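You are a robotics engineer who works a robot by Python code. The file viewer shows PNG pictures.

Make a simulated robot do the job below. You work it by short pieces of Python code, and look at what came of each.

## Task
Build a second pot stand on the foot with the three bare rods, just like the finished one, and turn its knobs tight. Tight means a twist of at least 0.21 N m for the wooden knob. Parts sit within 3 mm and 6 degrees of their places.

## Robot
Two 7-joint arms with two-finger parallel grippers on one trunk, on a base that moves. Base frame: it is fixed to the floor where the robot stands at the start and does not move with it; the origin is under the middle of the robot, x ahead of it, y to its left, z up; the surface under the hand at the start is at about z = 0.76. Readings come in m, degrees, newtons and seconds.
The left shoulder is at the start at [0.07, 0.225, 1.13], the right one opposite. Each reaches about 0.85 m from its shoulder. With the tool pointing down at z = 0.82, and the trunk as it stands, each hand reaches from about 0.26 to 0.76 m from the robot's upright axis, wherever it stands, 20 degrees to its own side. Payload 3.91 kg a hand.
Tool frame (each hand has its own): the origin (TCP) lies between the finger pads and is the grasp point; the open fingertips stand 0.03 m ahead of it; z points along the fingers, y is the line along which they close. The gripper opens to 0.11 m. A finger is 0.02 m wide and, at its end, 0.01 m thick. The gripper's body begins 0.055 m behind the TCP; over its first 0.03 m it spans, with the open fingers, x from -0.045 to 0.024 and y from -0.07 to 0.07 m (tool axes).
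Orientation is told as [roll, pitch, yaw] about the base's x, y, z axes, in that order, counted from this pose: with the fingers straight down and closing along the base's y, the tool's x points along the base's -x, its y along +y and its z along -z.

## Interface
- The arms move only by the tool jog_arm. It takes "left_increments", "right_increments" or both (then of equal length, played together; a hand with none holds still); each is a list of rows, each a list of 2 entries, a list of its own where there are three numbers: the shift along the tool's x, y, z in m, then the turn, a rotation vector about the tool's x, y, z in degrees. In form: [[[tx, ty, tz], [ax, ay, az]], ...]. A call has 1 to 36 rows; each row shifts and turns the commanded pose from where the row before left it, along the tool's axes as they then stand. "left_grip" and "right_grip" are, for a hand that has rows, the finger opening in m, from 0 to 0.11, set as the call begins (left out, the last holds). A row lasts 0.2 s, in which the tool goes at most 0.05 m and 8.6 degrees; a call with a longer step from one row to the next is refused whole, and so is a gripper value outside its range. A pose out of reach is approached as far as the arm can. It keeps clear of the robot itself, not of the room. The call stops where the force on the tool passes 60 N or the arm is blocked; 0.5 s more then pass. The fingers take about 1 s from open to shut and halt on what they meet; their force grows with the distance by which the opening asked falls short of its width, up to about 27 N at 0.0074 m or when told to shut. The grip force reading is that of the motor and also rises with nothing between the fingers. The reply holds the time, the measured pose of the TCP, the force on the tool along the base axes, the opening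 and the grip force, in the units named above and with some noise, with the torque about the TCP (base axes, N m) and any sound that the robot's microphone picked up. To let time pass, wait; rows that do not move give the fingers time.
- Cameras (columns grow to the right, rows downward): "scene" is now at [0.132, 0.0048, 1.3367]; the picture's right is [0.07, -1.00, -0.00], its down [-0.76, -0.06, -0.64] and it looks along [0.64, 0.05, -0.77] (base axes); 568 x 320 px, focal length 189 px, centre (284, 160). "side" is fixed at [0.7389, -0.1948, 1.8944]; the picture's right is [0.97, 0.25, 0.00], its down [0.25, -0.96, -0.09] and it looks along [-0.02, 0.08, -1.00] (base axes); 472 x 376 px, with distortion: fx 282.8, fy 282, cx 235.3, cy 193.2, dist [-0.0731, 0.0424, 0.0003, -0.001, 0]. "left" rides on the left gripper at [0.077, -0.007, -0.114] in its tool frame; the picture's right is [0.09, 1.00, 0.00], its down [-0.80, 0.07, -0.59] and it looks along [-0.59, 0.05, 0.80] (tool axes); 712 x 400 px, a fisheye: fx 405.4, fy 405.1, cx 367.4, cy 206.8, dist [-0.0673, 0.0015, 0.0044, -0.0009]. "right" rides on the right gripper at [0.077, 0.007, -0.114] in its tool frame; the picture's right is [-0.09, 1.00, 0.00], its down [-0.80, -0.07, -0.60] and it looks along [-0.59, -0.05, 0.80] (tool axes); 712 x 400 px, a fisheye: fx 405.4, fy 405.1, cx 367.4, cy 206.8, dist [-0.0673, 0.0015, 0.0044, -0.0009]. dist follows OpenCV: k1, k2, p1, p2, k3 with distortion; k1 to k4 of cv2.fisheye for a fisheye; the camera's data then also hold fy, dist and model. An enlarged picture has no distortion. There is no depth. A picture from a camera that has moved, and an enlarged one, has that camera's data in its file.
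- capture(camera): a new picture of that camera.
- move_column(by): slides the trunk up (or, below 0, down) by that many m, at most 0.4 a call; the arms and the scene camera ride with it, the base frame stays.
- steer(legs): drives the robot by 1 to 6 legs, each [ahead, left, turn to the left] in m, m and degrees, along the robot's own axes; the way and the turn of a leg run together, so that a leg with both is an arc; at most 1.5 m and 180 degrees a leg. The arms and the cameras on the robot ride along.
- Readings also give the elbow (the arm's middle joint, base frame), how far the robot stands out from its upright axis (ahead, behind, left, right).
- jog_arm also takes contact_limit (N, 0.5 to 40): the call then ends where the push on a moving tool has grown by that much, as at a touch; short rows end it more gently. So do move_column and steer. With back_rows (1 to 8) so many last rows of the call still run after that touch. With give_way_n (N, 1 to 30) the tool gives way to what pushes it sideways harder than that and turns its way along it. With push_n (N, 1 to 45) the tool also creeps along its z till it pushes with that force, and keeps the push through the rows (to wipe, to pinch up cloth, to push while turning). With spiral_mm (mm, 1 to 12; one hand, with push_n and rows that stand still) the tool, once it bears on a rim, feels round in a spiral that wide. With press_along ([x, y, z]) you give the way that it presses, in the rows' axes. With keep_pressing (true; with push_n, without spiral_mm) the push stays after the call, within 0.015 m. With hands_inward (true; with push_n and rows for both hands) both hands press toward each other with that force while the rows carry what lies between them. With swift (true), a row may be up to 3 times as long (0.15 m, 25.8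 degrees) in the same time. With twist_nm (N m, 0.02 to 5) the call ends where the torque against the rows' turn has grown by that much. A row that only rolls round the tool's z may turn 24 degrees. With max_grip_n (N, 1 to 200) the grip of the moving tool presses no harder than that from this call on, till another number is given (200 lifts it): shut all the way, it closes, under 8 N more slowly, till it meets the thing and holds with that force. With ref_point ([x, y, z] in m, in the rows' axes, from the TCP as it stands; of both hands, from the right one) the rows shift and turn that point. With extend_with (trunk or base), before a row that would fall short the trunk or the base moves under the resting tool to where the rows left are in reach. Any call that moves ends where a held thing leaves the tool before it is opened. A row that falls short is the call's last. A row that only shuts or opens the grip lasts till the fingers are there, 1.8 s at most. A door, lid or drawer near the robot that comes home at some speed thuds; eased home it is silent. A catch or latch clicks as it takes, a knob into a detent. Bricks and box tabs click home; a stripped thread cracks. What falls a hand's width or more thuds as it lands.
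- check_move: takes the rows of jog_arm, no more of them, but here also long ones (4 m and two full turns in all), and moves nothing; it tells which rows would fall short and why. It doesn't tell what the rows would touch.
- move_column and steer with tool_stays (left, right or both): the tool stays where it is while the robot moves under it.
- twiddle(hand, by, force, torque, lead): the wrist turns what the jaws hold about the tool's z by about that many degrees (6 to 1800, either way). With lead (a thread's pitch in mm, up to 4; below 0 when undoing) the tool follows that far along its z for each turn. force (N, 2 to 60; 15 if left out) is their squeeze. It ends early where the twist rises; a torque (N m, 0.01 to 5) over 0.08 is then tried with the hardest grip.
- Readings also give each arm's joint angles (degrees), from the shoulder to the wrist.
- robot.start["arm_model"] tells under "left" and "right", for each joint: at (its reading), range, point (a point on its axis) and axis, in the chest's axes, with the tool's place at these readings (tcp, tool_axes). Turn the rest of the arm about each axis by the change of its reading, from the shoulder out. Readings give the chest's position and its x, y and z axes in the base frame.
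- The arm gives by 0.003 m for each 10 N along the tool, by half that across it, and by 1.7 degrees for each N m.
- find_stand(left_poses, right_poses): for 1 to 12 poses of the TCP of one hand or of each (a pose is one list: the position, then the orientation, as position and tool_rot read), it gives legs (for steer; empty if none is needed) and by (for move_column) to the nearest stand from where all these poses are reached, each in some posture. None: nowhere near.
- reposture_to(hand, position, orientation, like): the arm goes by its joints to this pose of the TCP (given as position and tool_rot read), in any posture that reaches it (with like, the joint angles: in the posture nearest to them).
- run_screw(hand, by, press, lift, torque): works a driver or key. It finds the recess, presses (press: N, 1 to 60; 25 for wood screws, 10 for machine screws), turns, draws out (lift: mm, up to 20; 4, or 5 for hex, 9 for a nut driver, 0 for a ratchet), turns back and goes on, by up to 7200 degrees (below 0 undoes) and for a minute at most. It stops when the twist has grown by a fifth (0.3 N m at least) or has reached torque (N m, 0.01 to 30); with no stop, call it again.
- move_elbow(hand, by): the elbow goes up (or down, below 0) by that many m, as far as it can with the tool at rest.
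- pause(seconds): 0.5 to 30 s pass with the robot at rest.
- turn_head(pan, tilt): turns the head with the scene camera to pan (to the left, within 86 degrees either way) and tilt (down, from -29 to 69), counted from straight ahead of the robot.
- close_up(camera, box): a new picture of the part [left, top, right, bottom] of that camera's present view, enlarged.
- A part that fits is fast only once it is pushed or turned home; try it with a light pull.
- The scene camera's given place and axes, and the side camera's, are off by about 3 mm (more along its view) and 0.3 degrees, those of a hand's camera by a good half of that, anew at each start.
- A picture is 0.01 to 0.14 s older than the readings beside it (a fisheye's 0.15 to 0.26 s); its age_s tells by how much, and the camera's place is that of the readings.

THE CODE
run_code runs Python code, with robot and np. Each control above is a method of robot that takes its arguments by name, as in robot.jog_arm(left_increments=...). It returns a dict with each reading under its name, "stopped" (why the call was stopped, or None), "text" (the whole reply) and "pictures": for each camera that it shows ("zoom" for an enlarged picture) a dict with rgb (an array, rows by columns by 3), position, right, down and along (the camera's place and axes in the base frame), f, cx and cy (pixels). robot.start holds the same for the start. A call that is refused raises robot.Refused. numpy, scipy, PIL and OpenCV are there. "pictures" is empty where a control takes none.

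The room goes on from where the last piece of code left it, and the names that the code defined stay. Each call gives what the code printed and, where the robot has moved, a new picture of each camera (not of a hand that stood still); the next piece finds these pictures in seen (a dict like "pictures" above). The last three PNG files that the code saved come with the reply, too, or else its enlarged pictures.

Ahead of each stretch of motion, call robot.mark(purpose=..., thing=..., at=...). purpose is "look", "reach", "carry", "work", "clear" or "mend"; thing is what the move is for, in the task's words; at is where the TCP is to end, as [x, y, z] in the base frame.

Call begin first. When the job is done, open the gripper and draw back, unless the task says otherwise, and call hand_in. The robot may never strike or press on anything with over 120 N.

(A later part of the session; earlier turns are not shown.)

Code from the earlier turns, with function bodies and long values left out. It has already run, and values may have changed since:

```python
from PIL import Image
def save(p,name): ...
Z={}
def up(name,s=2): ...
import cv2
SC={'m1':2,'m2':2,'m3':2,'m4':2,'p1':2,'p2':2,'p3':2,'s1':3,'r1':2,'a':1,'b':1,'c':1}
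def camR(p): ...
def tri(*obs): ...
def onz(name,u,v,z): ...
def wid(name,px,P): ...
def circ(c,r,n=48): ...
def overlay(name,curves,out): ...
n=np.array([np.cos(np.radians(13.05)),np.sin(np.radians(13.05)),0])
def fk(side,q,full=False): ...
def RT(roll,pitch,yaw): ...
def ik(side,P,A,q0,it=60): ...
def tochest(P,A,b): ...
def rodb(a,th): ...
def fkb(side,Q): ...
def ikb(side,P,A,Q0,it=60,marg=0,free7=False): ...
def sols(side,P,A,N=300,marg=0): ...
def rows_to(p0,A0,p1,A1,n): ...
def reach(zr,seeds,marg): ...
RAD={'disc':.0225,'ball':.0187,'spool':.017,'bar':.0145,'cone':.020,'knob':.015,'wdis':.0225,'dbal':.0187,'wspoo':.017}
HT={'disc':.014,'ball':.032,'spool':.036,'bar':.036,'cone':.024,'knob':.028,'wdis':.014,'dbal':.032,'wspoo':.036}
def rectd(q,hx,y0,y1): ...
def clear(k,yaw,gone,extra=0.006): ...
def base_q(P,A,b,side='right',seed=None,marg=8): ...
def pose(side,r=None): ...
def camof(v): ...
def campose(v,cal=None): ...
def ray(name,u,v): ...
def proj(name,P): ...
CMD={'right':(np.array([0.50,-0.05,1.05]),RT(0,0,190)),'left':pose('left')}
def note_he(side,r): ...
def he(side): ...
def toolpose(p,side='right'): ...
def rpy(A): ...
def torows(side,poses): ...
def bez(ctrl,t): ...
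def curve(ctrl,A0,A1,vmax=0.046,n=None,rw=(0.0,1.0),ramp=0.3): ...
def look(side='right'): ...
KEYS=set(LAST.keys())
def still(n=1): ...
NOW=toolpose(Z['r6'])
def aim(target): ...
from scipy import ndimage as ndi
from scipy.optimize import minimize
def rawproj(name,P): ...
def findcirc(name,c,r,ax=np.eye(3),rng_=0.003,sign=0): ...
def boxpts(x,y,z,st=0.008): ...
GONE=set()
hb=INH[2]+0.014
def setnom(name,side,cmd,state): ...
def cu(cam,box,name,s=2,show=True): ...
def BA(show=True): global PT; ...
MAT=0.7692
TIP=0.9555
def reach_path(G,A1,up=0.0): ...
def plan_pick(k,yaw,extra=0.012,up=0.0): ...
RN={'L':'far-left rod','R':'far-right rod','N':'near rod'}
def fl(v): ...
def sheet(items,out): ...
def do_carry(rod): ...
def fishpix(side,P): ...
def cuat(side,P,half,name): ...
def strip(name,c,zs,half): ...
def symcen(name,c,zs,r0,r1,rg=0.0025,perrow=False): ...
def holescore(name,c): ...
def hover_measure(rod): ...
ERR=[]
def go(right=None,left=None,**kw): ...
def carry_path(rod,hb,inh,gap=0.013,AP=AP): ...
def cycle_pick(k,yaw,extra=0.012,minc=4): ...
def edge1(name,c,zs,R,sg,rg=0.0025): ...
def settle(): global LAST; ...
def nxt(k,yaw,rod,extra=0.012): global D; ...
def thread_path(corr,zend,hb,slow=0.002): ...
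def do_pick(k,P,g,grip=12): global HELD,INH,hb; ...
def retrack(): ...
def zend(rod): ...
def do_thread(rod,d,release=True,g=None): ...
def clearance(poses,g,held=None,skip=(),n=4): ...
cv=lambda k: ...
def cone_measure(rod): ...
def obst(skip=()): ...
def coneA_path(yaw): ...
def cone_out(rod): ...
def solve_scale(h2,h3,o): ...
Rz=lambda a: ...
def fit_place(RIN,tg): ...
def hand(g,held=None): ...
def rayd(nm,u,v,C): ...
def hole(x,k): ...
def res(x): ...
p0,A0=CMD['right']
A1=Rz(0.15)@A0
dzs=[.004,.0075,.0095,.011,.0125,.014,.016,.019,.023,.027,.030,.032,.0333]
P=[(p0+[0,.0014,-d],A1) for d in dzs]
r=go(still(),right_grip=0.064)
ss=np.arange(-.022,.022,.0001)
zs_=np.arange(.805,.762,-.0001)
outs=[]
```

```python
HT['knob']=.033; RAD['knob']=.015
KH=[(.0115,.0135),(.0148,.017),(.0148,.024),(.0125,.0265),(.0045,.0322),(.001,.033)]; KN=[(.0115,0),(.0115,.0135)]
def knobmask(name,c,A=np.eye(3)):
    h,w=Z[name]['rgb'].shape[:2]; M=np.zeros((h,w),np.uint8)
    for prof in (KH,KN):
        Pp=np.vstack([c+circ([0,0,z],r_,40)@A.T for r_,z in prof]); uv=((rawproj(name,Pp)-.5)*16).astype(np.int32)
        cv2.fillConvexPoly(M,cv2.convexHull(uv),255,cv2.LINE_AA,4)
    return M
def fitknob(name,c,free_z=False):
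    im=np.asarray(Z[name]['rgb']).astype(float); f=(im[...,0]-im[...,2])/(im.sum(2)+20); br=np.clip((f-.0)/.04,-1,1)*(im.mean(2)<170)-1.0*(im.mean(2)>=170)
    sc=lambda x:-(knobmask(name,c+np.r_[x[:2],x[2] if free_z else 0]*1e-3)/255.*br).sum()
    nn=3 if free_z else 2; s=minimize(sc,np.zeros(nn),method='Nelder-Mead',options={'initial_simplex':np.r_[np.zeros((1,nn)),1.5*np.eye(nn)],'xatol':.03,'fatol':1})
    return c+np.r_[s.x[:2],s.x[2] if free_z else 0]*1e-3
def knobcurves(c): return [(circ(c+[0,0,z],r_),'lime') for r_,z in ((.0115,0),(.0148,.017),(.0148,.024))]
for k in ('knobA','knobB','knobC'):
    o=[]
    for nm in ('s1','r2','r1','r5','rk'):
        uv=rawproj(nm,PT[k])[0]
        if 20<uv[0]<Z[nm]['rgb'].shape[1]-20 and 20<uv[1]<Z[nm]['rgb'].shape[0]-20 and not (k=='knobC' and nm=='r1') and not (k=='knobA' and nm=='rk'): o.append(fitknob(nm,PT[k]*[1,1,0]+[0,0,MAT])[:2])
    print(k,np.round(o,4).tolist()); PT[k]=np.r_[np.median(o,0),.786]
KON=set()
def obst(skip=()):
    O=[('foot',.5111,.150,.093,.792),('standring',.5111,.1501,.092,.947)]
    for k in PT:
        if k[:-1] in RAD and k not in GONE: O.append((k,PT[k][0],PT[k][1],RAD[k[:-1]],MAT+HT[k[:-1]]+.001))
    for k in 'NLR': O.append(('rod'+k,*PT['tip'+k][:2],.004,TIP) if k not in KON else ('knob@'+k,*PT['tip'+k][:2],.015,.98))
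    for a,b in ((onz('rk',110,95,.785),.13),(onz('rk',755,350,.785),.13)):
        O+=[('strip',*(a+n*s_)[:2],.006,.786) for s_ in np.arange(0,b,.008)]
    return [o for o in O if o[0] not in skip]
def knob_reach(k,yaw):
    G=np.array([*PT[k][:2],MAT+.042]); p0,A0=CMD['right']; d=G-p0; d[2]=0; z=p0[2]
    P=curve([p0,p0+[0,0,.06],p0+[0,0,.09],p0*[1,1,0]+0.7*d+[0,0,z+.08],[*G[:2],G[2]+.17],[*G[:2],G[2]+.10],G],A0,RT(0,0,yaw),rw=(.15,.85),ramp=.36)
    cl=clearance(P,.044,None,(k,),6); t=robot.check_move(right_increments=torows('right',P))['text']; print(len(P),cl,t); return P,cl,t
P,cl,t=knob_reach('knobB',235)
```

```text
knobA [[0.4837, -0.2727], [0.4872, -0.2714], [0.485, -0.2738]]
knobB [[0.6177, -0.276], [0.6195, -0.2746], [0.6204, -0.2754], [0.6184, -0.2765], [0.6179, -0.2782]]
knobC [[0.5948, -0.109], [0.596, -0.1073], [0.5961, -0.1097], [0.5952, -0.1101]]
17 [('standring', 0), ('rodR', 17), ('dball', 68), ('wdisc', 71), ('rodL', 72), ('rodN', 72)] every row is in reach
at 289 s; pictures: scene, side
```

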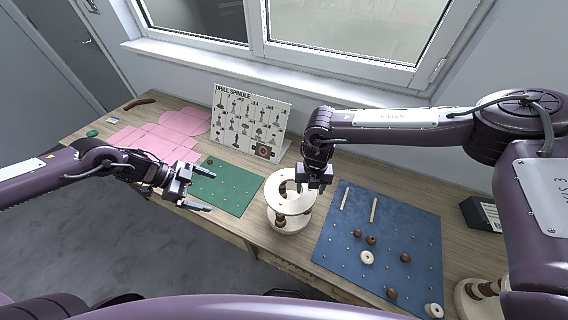

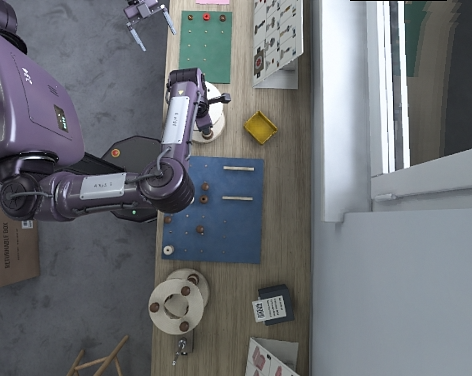

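```python
print(np.round([q-CMD['right'][0] for q,_ in P[:4]],4))
def knob_look(k):
    p,A=CMD['right']; dz=0.7*np.mean([e[2] for e in ERR[-2:]])
    cu('right',[270,70,470,270],'rp',1,False); c=fitknob('rp',PT[k]*[1,1,0]+[0,0,MAT-dz]); c3=fitknob('rp',c,True)
    inh=A.T@(c-p); print('knob in tool',(inh*1e3).round(2),'free z',(A.T@(c3-p)*1e3).round(2))
    cuat('left',PT[k],33,'lp'); sheet([('rp',knobcurves(c)),('lp',[])],'v.png'); return inh
robot.mark(purpose='reach',thing='wooden knob on the mat',at=fl(P[-1][0]))
if not go(P)['stopped']: INH=knob_look('knobB')
```

```text
[[ 0.     -0.      0.0055]
 [ 0.0002 -0.0013  0.0217]
 [ 0.0025 -0.0136  0.0437]
 [ 0.0081 -0.0435  0.0577]]
t 293.9 right err [-1.1 -0.4  0.5] pos [ 0.6173 -0.2764  0.8117] [  -0.17   -0.21 -125.03] F [-0.1, -1.0, 0.3] gap 0.0641 0.1 q [  81.   78. -127.  104.  -46.  -12.  -89.]
knob in tool [ 1.51  0.01 41.64] free z [-0.15 -0.28 44.53]
at 294 s; pictures: scene, right, side, v.png
```

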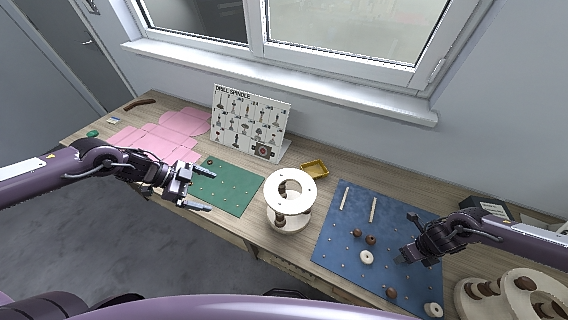

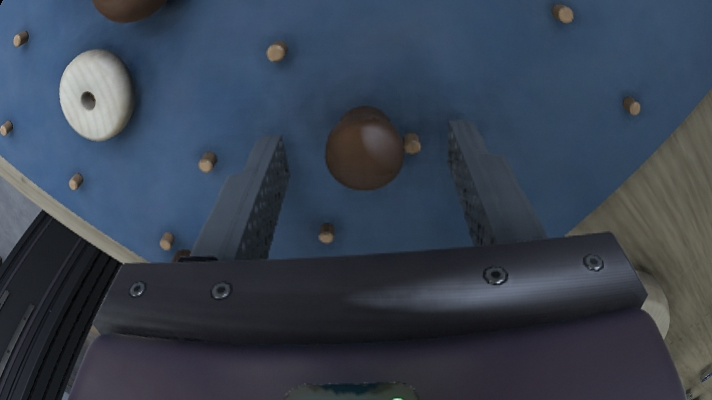

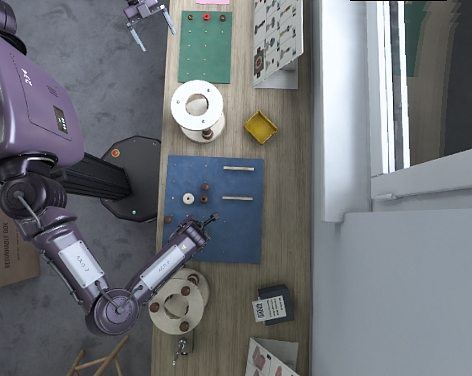

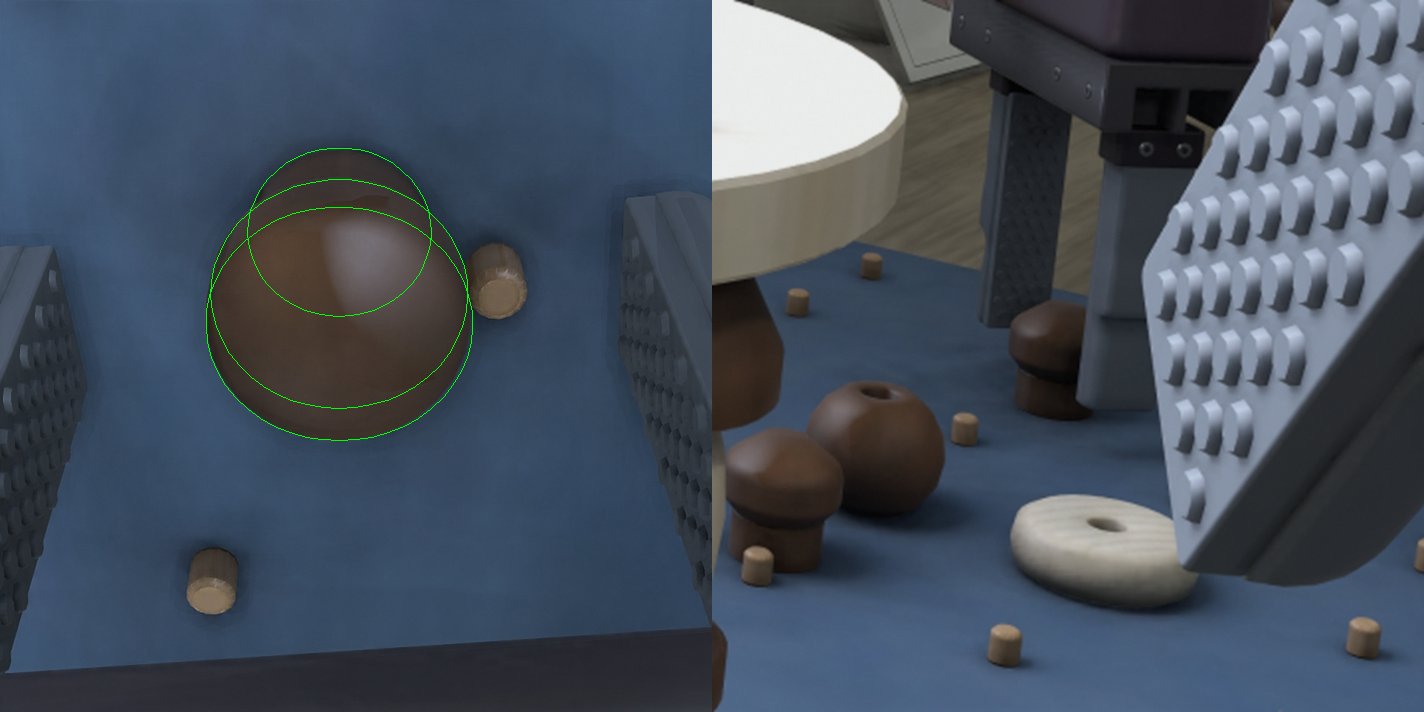

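```python
def knob_grip(k,inh):
    global INH,hb,HELD
    p,A=CMD['right']; q=p+A@[0.85*inh[0],0,0]
    r=go([(q,A)]*6,right_grip=0.0,max_grip_n=15)
    if r['right_finger_gap']>0.031 or r['right_grip_force']<8: r=go(still(),right_grip=0.0)
    INH=knob_look(k); hb=INH[2]; HELD=k; GONE.add(k)
def knob_carry(rod,yaw):
    A1=RT(0,0,yaw); P=carry_path(rod,hb,INH*[0.5,0,0],0.013,A1); cl=clearance(P,.03,(.015,hb-.033,hb),(),5); t=robot.check_move(right_increments=torows('right',P))['text']; print(len(P),cl,t)
    if t!='every row is in reach' or cl[0][1]<4: print('NOT RUN'); return False
    robot.mark(purpose='carry',thing='wooden knob onto the '+RN[rod],at=fl([*P[-1][0][:2],TIP-.002+hb]))
    if go(P)['stopped']: return False
    settle(); return True
knob_grip('knobB',INH)
if knob_carry('L',235):
    cu('right',[230,20,510,260],'rh',1,False); cuat('left',[*PT['tipL'][:2],TIP+.012],40,'lh'); sheet([('rh',[]),('lh',[])],'h.png')
    cu('scene',[255,150,330,215],'cs',2)
```

```text
t 295.6 right err [-2.  -1.4  1.1] pos [ 0.6171 -0.2763  0.8123] [  -0.25   -0.15 -124.95] F [-1.1, 0.1, 0.7] gap 0.0294 1.4 q [  81.   78. -127.  104.  -46.  -11.  -89.]
  > left_mean force : [0.06, 0.12, -0.17]
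  > right_mean force : [0.03, 0.17, 0.1]
t 296.0 right err [-1.8 -1.4  0.9] pos [ 0.6173 -0.2763  0.8121] [  -0.28   -0.21 -124.96] F [-0.5, 0.5, 1.1] gap 0.0287 13.4 q [  81.   78. -127.  104.  -46.  -11.  -89.]
  > left_mean force : [0.28, 0.07, 0.16]
  > right_mean force : [0.31, 0.02, 0.67]
knob in tool [-1.26  0.19 42.5 ] free z [-2.01  0.15 43.78]
22 [('rodL', 5), ('standring', 13), ('rodR', 35), ('dball', 71), ('wdisc', 77)] every row is in reach
t 301.3 right err [ 0.8 -0.4  0.2] pos [0.5403 0.2113 1.0032] [   0.02   -0.01 -125.14] F [0.2, -0.2, 0.0] gap 0.0287 12.7 q [ 101.   -4. -116.   66.  -70.   20.  -40.]
at 302 s; pictures: scene, right, side, v.png, h.png, cs.png
```

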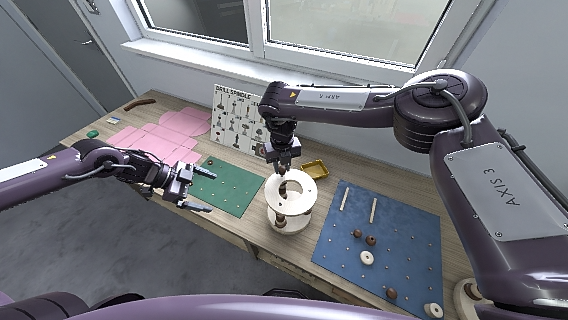

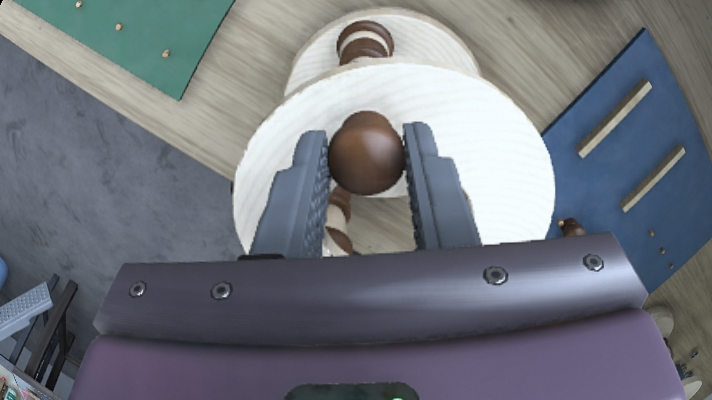

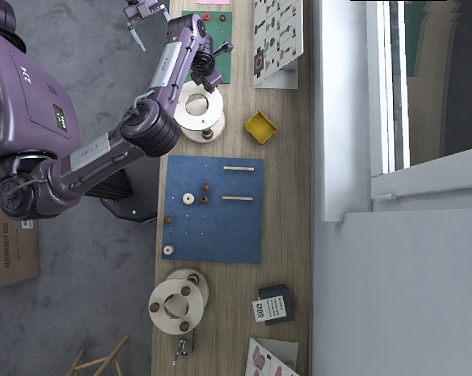

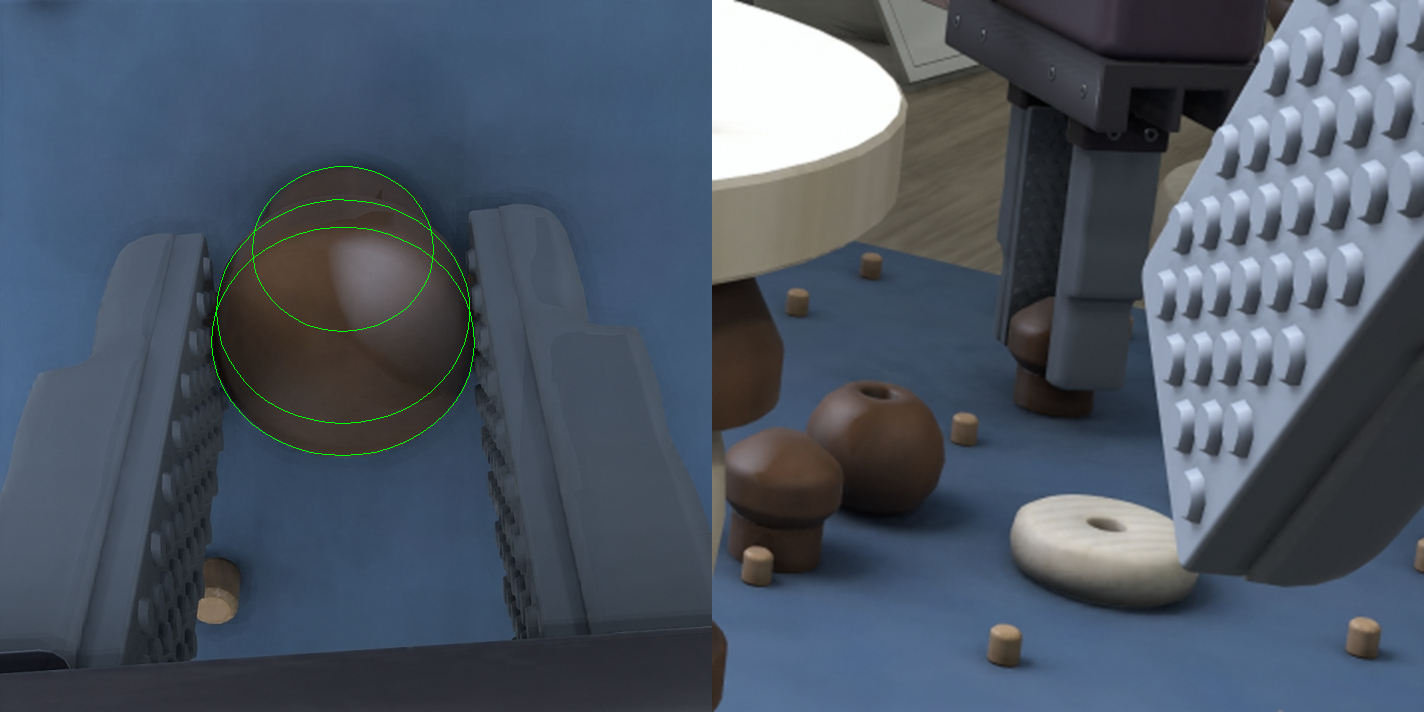

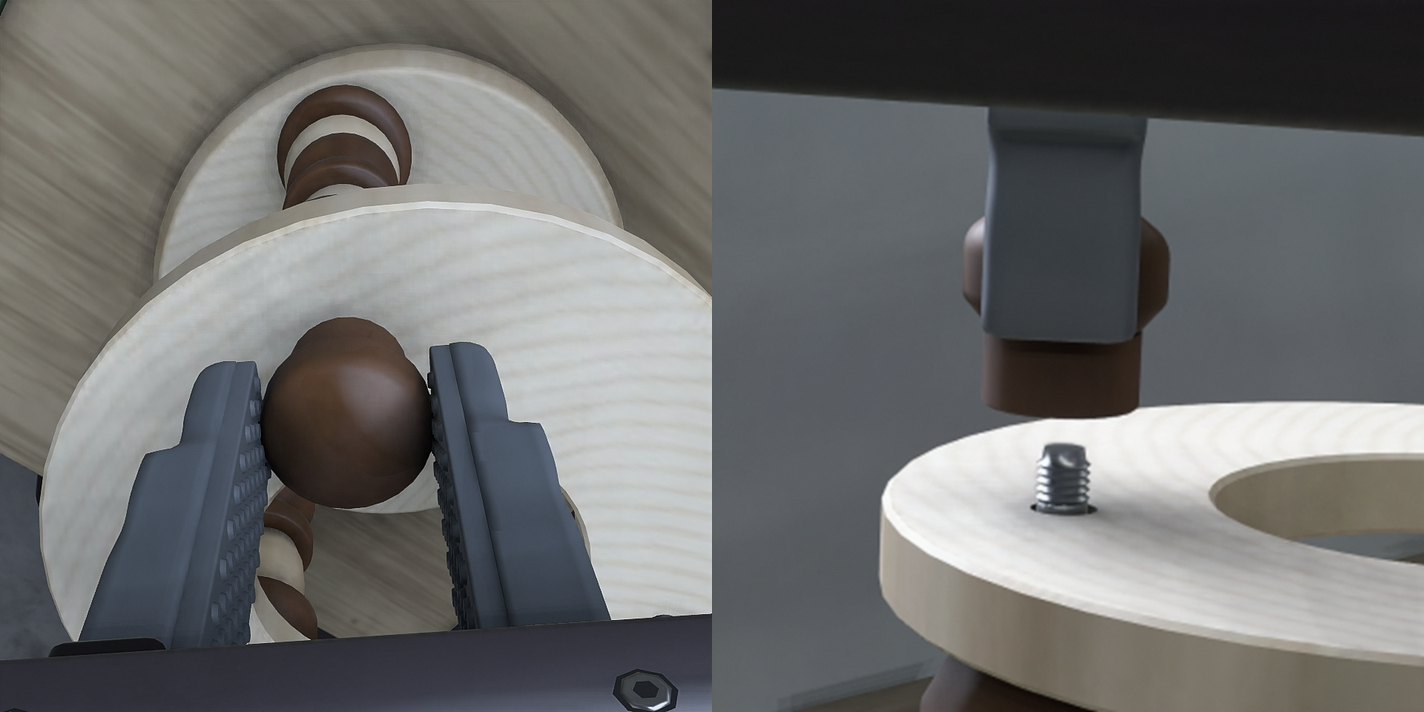

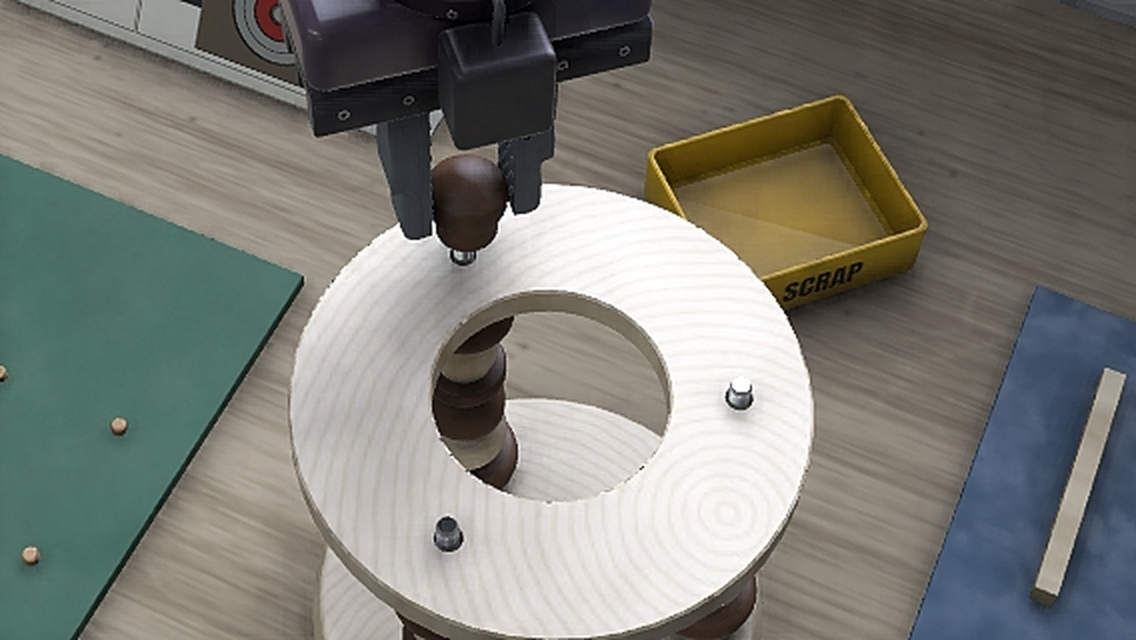

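```python
def fishpix_scene(P):
    p=robot.capture(camera='scene')['pictures']['scene']; q=camR(p).T@(np.array(P)-p['position']); return p['cx']+p['f']*q[0]/q[2],p['cy']+p['f']*q[1]/q[2]
def knob_measure(rod):
    p,A=CMD['right']; T_=PT['tip'+rod]; zb=p[2]-hb
    cuat('left',[*T_[:2],TIP+.012],33,'lh'); u,v=fishpix_scene([*T_[:2],TIP+.005]); cu('scene',[int(u-47),int(v-26),int(u+48),int(v+27)],'ch',1,False)
    s2,r2,u2=symcen('lh',T_,np.linspace(TIP-.008,TIP-.003,20),.0034,.0042); s3,r3,_=symcen('lh',T_,np.linspace(zb+.002,zb+.009,20),.0108,.012,.003)
    o=campose('ch')[0]; w=T_[:2]-o[:2]; w/=np.linalg.norm(w)
    h,_,_=findcirc('ch',np.array([*T_[:2],.9465]),.0048,np.eye(3),.005)
    s4,r4,u4=symcen('ch',h,np.linspace(.9435,.9475,10),.0036,.0052,.0015); s5,r5,_=symcen('ch',h,np.linspace(zb-.004,zb+.003,14),.0105,.012,.003,perrow=True)
    d2=s2-s3; d4=s4-s5; d=np.linalg.solve(np.array([u2[:2],u4[:2]]),[d2,d4])
    print('left d',round(d2*1e3,2),u2.round(2),r2,r3,'scene d',round(d4*1e3,2),u4.round(2),r4,r5,'-> shift',(d*1e3).round(2))
    ln=lambda c,s,r_,u_,z0,z1,col:[(np.array([[*(c+(s+k*r_)*u_)[:2],z] for z in (z0,z1)]),col) for k in (1,-1)]
    im=Image.fromarray(np.asarray(Z['ch']['rgb']).astype(np.uint8)); Z['ch2']=dict(Z['ch']); k=4; x0=int(rawproj('ch',h)[0,0])-45; y0=int(rawproj('ch',h)[0,1])-65
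    Z['ch2']['rgb']=np.array(im.crop((x0,y0,x0+89,y0+89)).resize((712,712),Image.BICUBIC)); Z['ch2']['f']*=8; Z['ch2']['cx']=(Z['ch']['cx']-x0)*8; Z['ch2']['cy']=(Z['ch']['cy']-y0)*8; SC['ch2']=1
    sheet([('ch2',ln(h,s4,r4,u4,.9435,.9475,'red')+ln(h,s5,r5,u4,zb-.004,zb+.003,'lime')),('lh',ln(T_,s2,r2,u2,TIP-.008,TIP+.03,'red')+ln(T_,s3,r3,u2,zb+.002,zb+.009,'lime')+ln(T_,s3,0,u2,zb,zb+.009,'lime'))],'v.png'); return d
D=knob_measure('L')
```

```text
left d -0.3 [0.57 0.82 0.  ] 0.0037500000000000003 0.0109 scene d 1.15 [-0.62  0.78  0.  ] 0.0046 0.01085 -> shift [-1.23  0.49]
at 302 s; pictures: v.png
```

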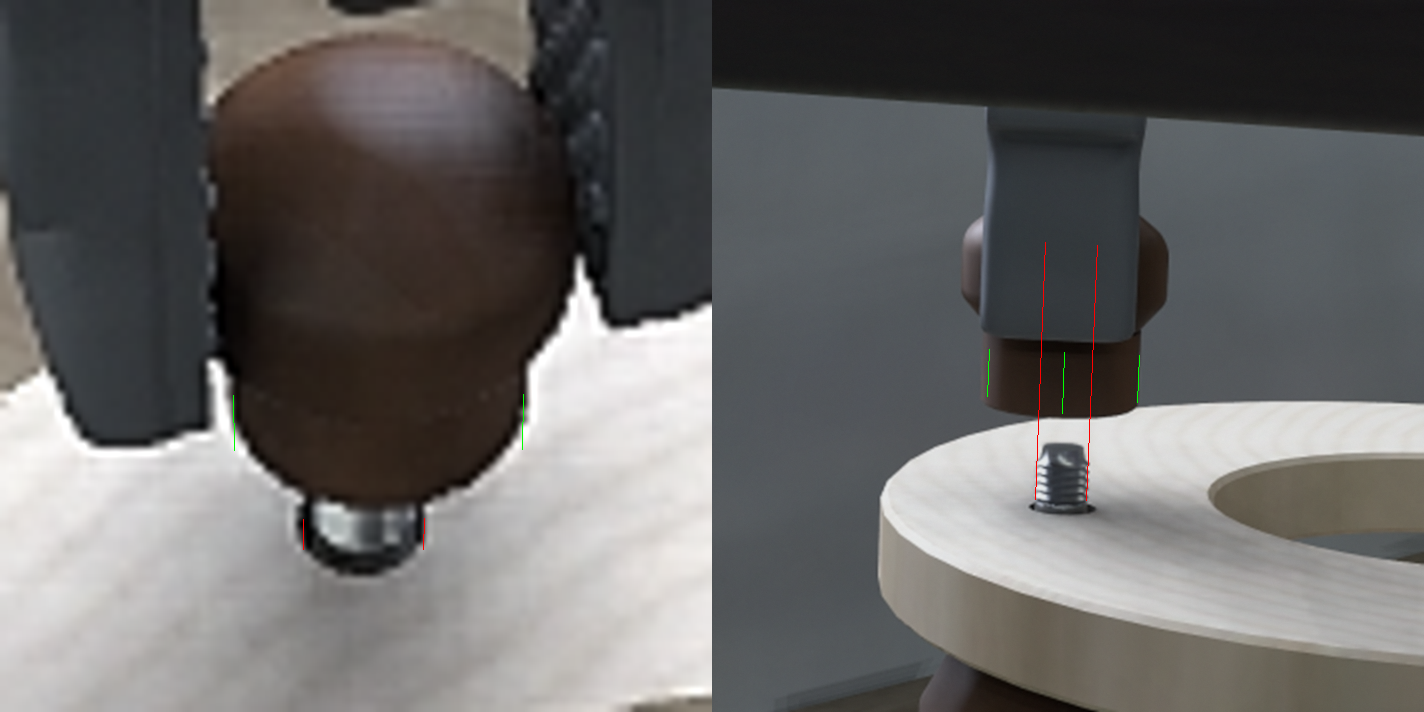

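```python
def knob_set(rod,d):
    p,A=CMD['right']; P=[(p+[d[0],d[1],-z],A) for z in (.002,.0038,.0053,.0065,.0075,.0085,.0095,.0105,.0115,.0125,.0135)]
    r=go(P,contact_limit=3); print('knob bottom below tip mm',round((TIP-(CMD['right'][0][2]-hb))*1e3,1),r['right_wrist_torque']); knob_view(rod); return r
def knob_view(rod,out='v.png'):
    T_=PT['tip'+rod]; cuat('left',[*T_[:2],TIP+.005],33,'lh'); cu('right',[270,70,470,270],'rh',1,False)
    sheet([('rh',[]),('lh',[(circ([*T_[:2],.9465],.0115),'lime')])],out)
r=knob_set('L',[-.0015,.0002])
```

```text
t 303.9 right err [ 0.1 -1.5  4.5] pos [0.5381 0.2103 0.994 ] [  -0.1    -0.11 -124.98] F [-0.9, 0.6, 1.0] gap 0.0287 13.1 q [ 100.   -4. -116.   66.  -69.   20.  -40.]
STOPPED stopped in row 8 (right hand): the force on the tool changed by as much as was asked; the commanded pose now lies on the row's line, as far along as the tool got
  > stopped in row 8 (right hand) : the force on the tool changed by as much as was asked; the commanded pose now lies on the row's line, as far along as the tool got
CMD reset [0.538  0.2118 0.9944]
knob bottom below tip mm 3.6 [0.05, 0.04, 0.0]
at 304 s; pictures: scene, right, side, v.png
```

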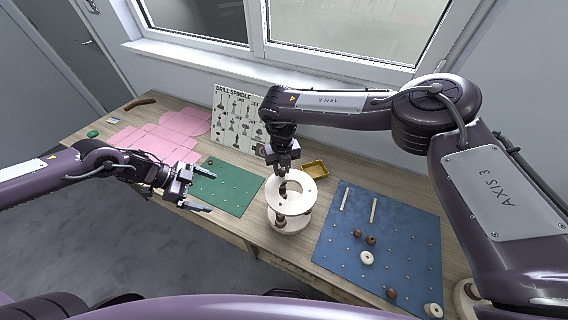

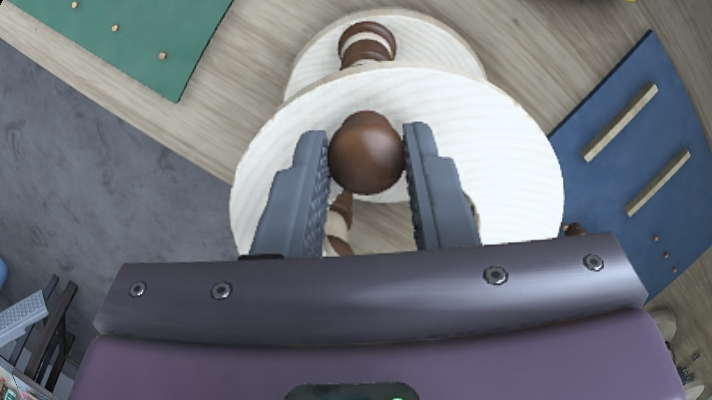

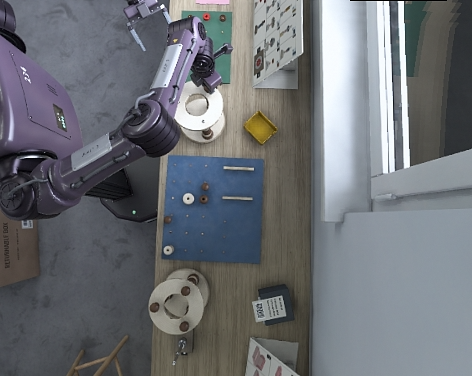

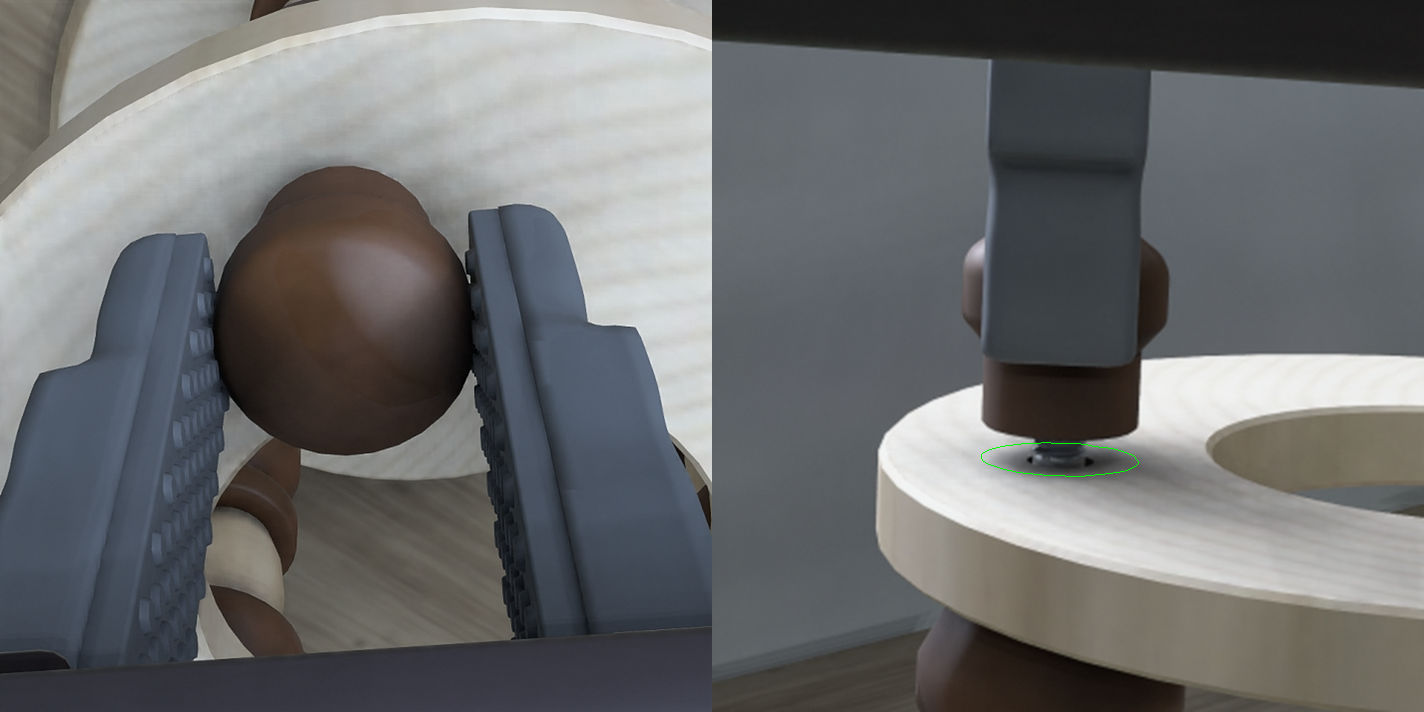

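```python
def knob_gap(rod):
    # height of the knob's lower front edge over the ring, from the left hand's camera
    T_=PT['tip'+rod]; cuat('left',[*T_[:2],TIP+.005],33,'lh'); o=campose('lh')[0]; w=(o-T_)*[1,1,0]; w/=np.linalg.norm(w); u=np.array([-w[1],w[0],0])
    zs=np.arange(.940,.960,.00005); im=np.asarray(Z['lh']['rgb']).astype(float).mean(2); S=0
    for a in (-.7,-.55,.55,.7):
        c=T_*[1,1,0]+.0115*(np.cos(a)*w+np.sin(a)*u); uv=rawproj('lh',c+zs[:,None]*[0,0,1]); S=S+ndi.map_coordinates(im,[uv[:,1]-.5,uv[:,0]-.5],order=1)
    return round(zs[np.argmin(ndi.gaussian_filter1d(S,3,order=1))],4)
def spin(deg,**kw):
    p,A=CMD['right']; nn=int(np.ceil(abs(deg)/22)); return go([(p,A@Rz(deg*(i+1)/nn)) for i in range(nn)],**kw)
g0=knob_gap('L')
robot.mark(purpose='work',thing='screw the wooden knob onto the far-left rod',at=fl(CMD['right'][0]-[0,0,.005]))
r=spin(110,push_n=3); print(r['text']); print(g0,knob_gap('L')); knob_view('L')
```

```text
t 305.5 right err [ 0.1 -1.8 -1.8] pos [0.5381 0.21   0.9926] [ -0.05   0.38 124.86] F [-2.0, -0.9, 2.1] gap 0.0287 12.9 q [ 88.  -2. -96.  60. -84.   2.  60.]
time: 305.5
left_position: [0.3175, 0.3418, 1.0012]
left_tool_rot: [-0.1, -44.0, -44.9]
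left_contact_force: [0.1, 0.1, -0.9]
left_wrist_torque: [0.01, 0.01, 0.01]
left_finger_gap: 0.11
left_grip_force: 0.0
left_joint angles: [111.5, 85.6, -131.9, 111.4, -42.7, 29.1, 41.4]
left_elbow: [-0.0744, 0.3793, 1.3051]
right_position: [0.5387, 0.2112, 0.9943]
right_tool_rot: [-0.1, 0.4, 124.9]
right_contact_force: [-2.0, -0.9, 2.1]
right_wrist_torque: [-0.02, 0.0, 0.04]
right_finger_gap: 0.0287
right_grip_force: 12.9
right_joint angles: [88.4, -1.8, -96.5, 59.5, -83.7, 1.6, 60.4]
right_elbow: [0.5365, -0.0763, 1.2904]
right joints allow a turn about the tool's z of: [110.0, -270.0]
trunk travel left (down, up): [-0.797, 0.143]
robot x, y, heading: [0.1238, -0.1204, 33.7]
stands out: [0.585, 0.265, 0.592, 0.279]
chest position: [0.1251, -0.1136, 1.3023]
chest axes: [[0.8309, 0.5565, -0.0034], [-0.5565, 0.8309, -0.0022], [0.0016, 0.0037, 1.0]]
head pan, tilt: [4.2, 49.8]
0.9517 0.9513
at 305 s; pictures: scene, right, side, v.png
```

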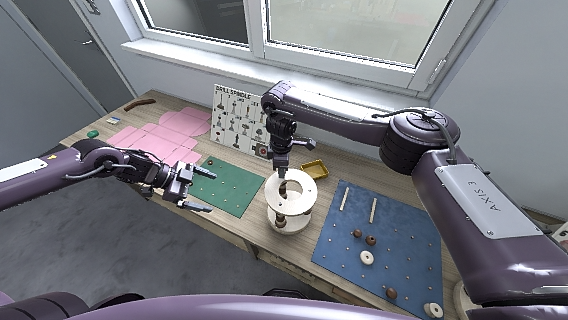

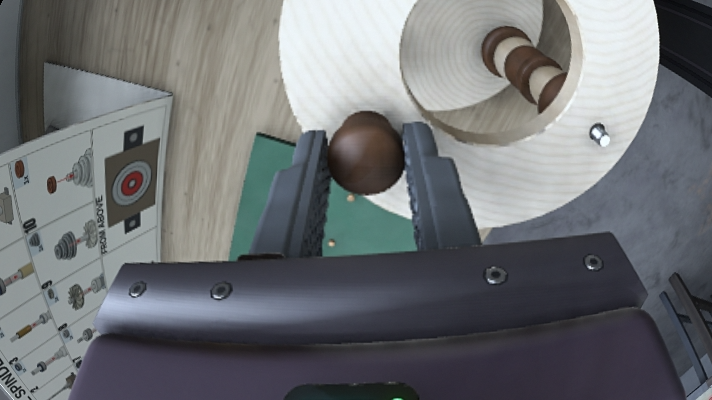

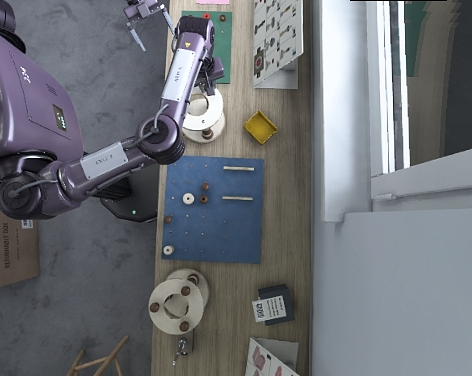

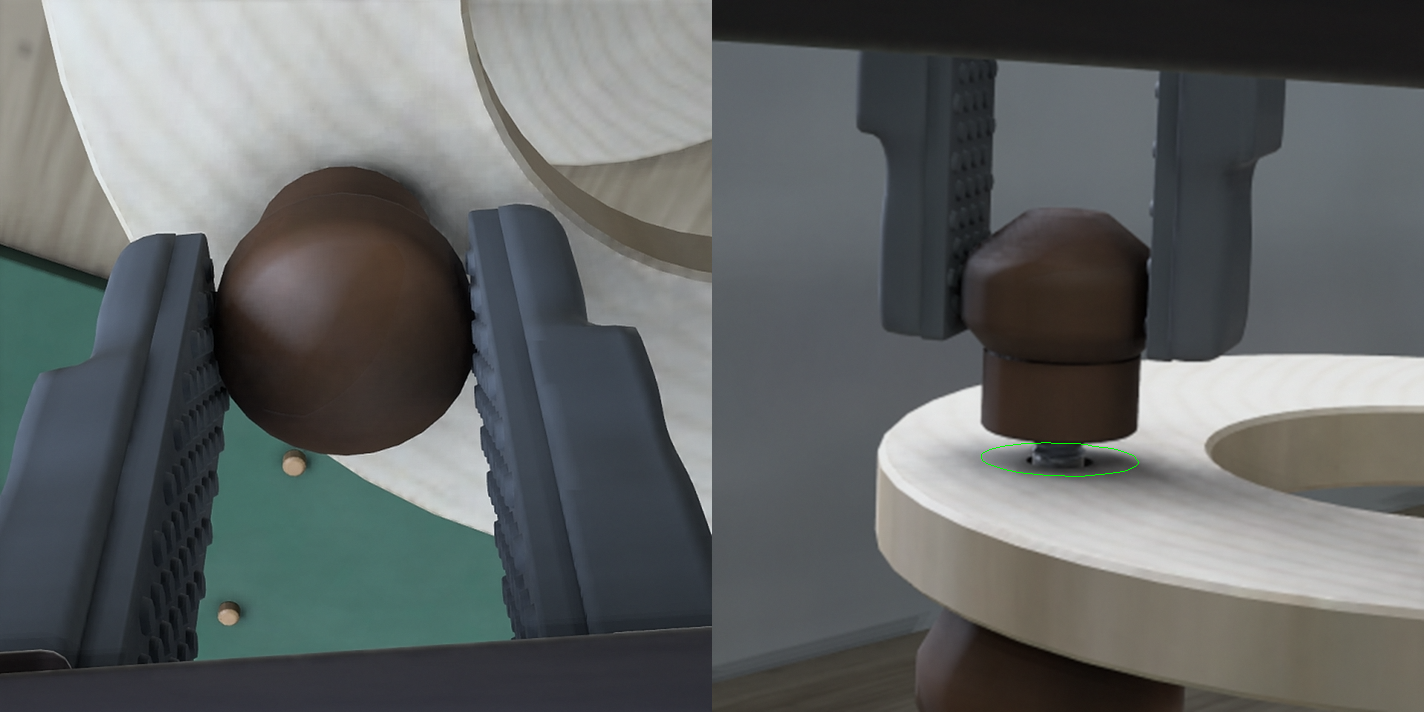

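```python
r=robot.twiddle(hand='right',by=1800,torque=0.28,lead=1.35); LAST=r; print(r['text'])
def resync():
    global NOW
    NOW=toolpose(look('right')); p,A=pose('right'); m=(p+NOW[0])/2; y=rpy(NOW[1])
    CMD['right']=(m,NOW[1]); ERR.clear(); print('resync',m.round(4),y,LAST['right_tool_rot'])
resync(); print(knob_gap('L')); knob_view('L')
```

```text
time: 373.7
left_position: [0.3177, 0.342, 1.001]
left_tool_rot: [-0.1, -44.0, -44.9]
left_contact_force: [-0.2, 0.0, -0.6]
left_mean force: [-0.06, -0.16, 0.25]
left_wrist_torque: [0.01, 0.04, 0.0]
left_finger_gap: 0.11
left_grip_force: 0.1
left_joint angles: [111.8, 85.8, -131.7, 111.6, -43.1, 29.2, 41.4]
left_elbow: [-0.0766, 0.3752, 1.304]
right_position: [0.5401, 0.2114, 0.9893]
right_tool_rot: [-0.3, 0.1, 34.1]
right_contact_force: [0.0, 0.7, 0.2]
right_mean force: [-0.03, 0.28, -0.28]
right_wrist_torque: [0.02, 0.01, 0.01]
right_finger_gap: 0.0446
right_grip_force: 0.0
right_joint angles: [88.1, -1.6, -96.1, 59.5, -83.8, 1.2, 151.1]
right_elbow: [0.539, -0.0788, 1.2883]
trunk travel left (down, up): [-0.797, 0.143]
robot x, y, heading: [0.1238, -0.1204, 33.7]
stands out: [0.581, 0.265, 0.592, 0.279]
chest position: [0.1259, -0.1136, 1.3001]
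chest axes: [[0.8309, 0.5565, -0.004], [-0.5565, 0.8309, -0.0022], [0.0021, 0.004, 1.0]]
head pan, tilt: [4.2, 49.8]
fingers rolled: 1170.0
strokes: 8
resync [0.5398 0.211  0.9898] [-0.25  0.11 34.05] [-0.3, 0.1, 34.1]
0.9472
at 374 s; pictures: scene, right, side, v.png
```

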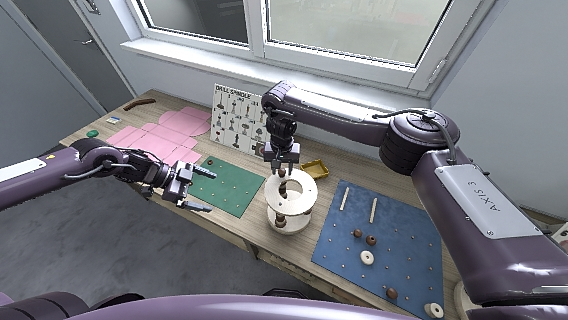

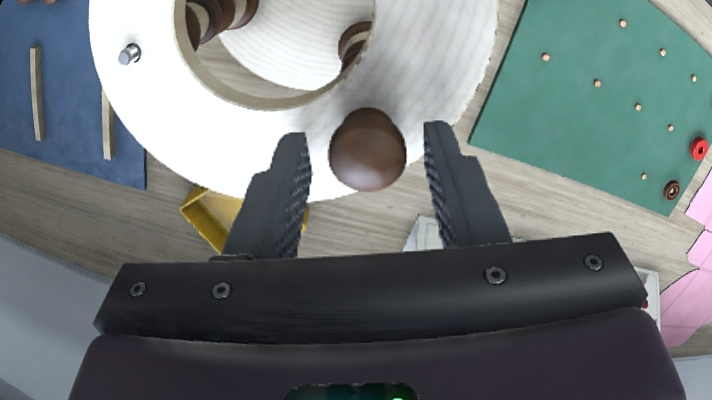

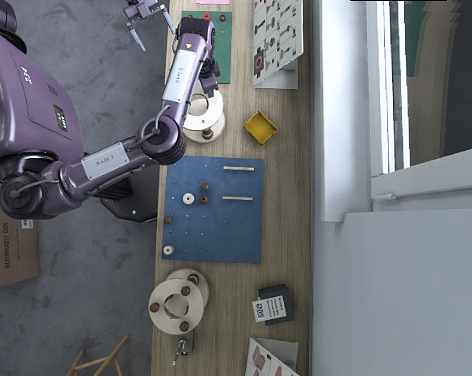

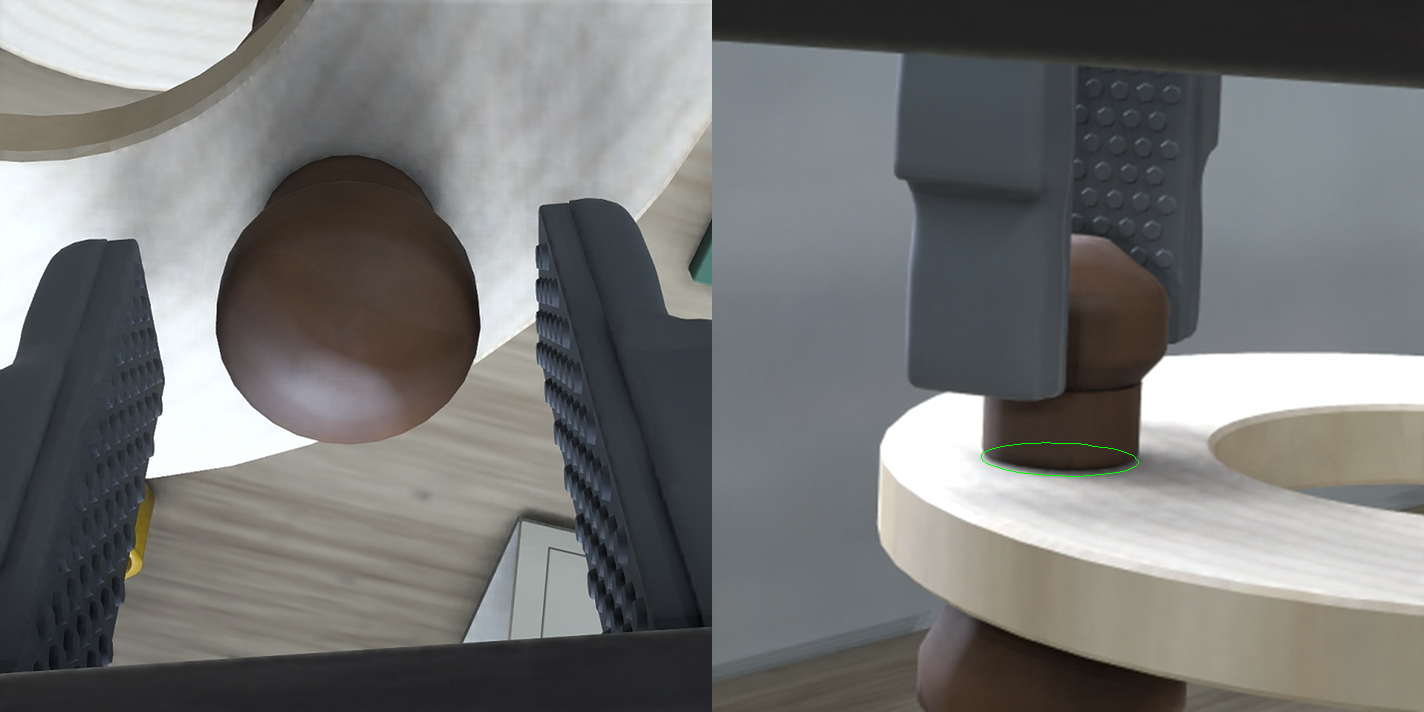

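```python
print(r['stopped'])
def extra(r): return {k:v for k,v in r.items() if k not in KEYS and 'mean force' not in k}
r=robot.twiddle(hand='right',by=720,torque=0.28,lead=1.25); LAST=r; print(r['time'],r['stopped'],extra(r),r['right_joint angles'],r['right_wrist_torque'],r['right_finger_gap'])
resync(); print(knob_gap('L')); knob_view('L')
```

```text
None
405.8 the twist at the wrist rose to the torque asked for {'fingers rolled': 184.0, 'strokes': 4} [99.3, -3.9, -115.1, 65.5, -70.1, 19.1, -11.9] [-0.01, -0.01, -0.03] 0.0444
resync [0.5373 0.211  0.9907] [   0.2    -0.37 -153.55] [0.2, -0.3, -153.6]
0.9467
at 406 s; pictures: scene, right, side, v.png
```

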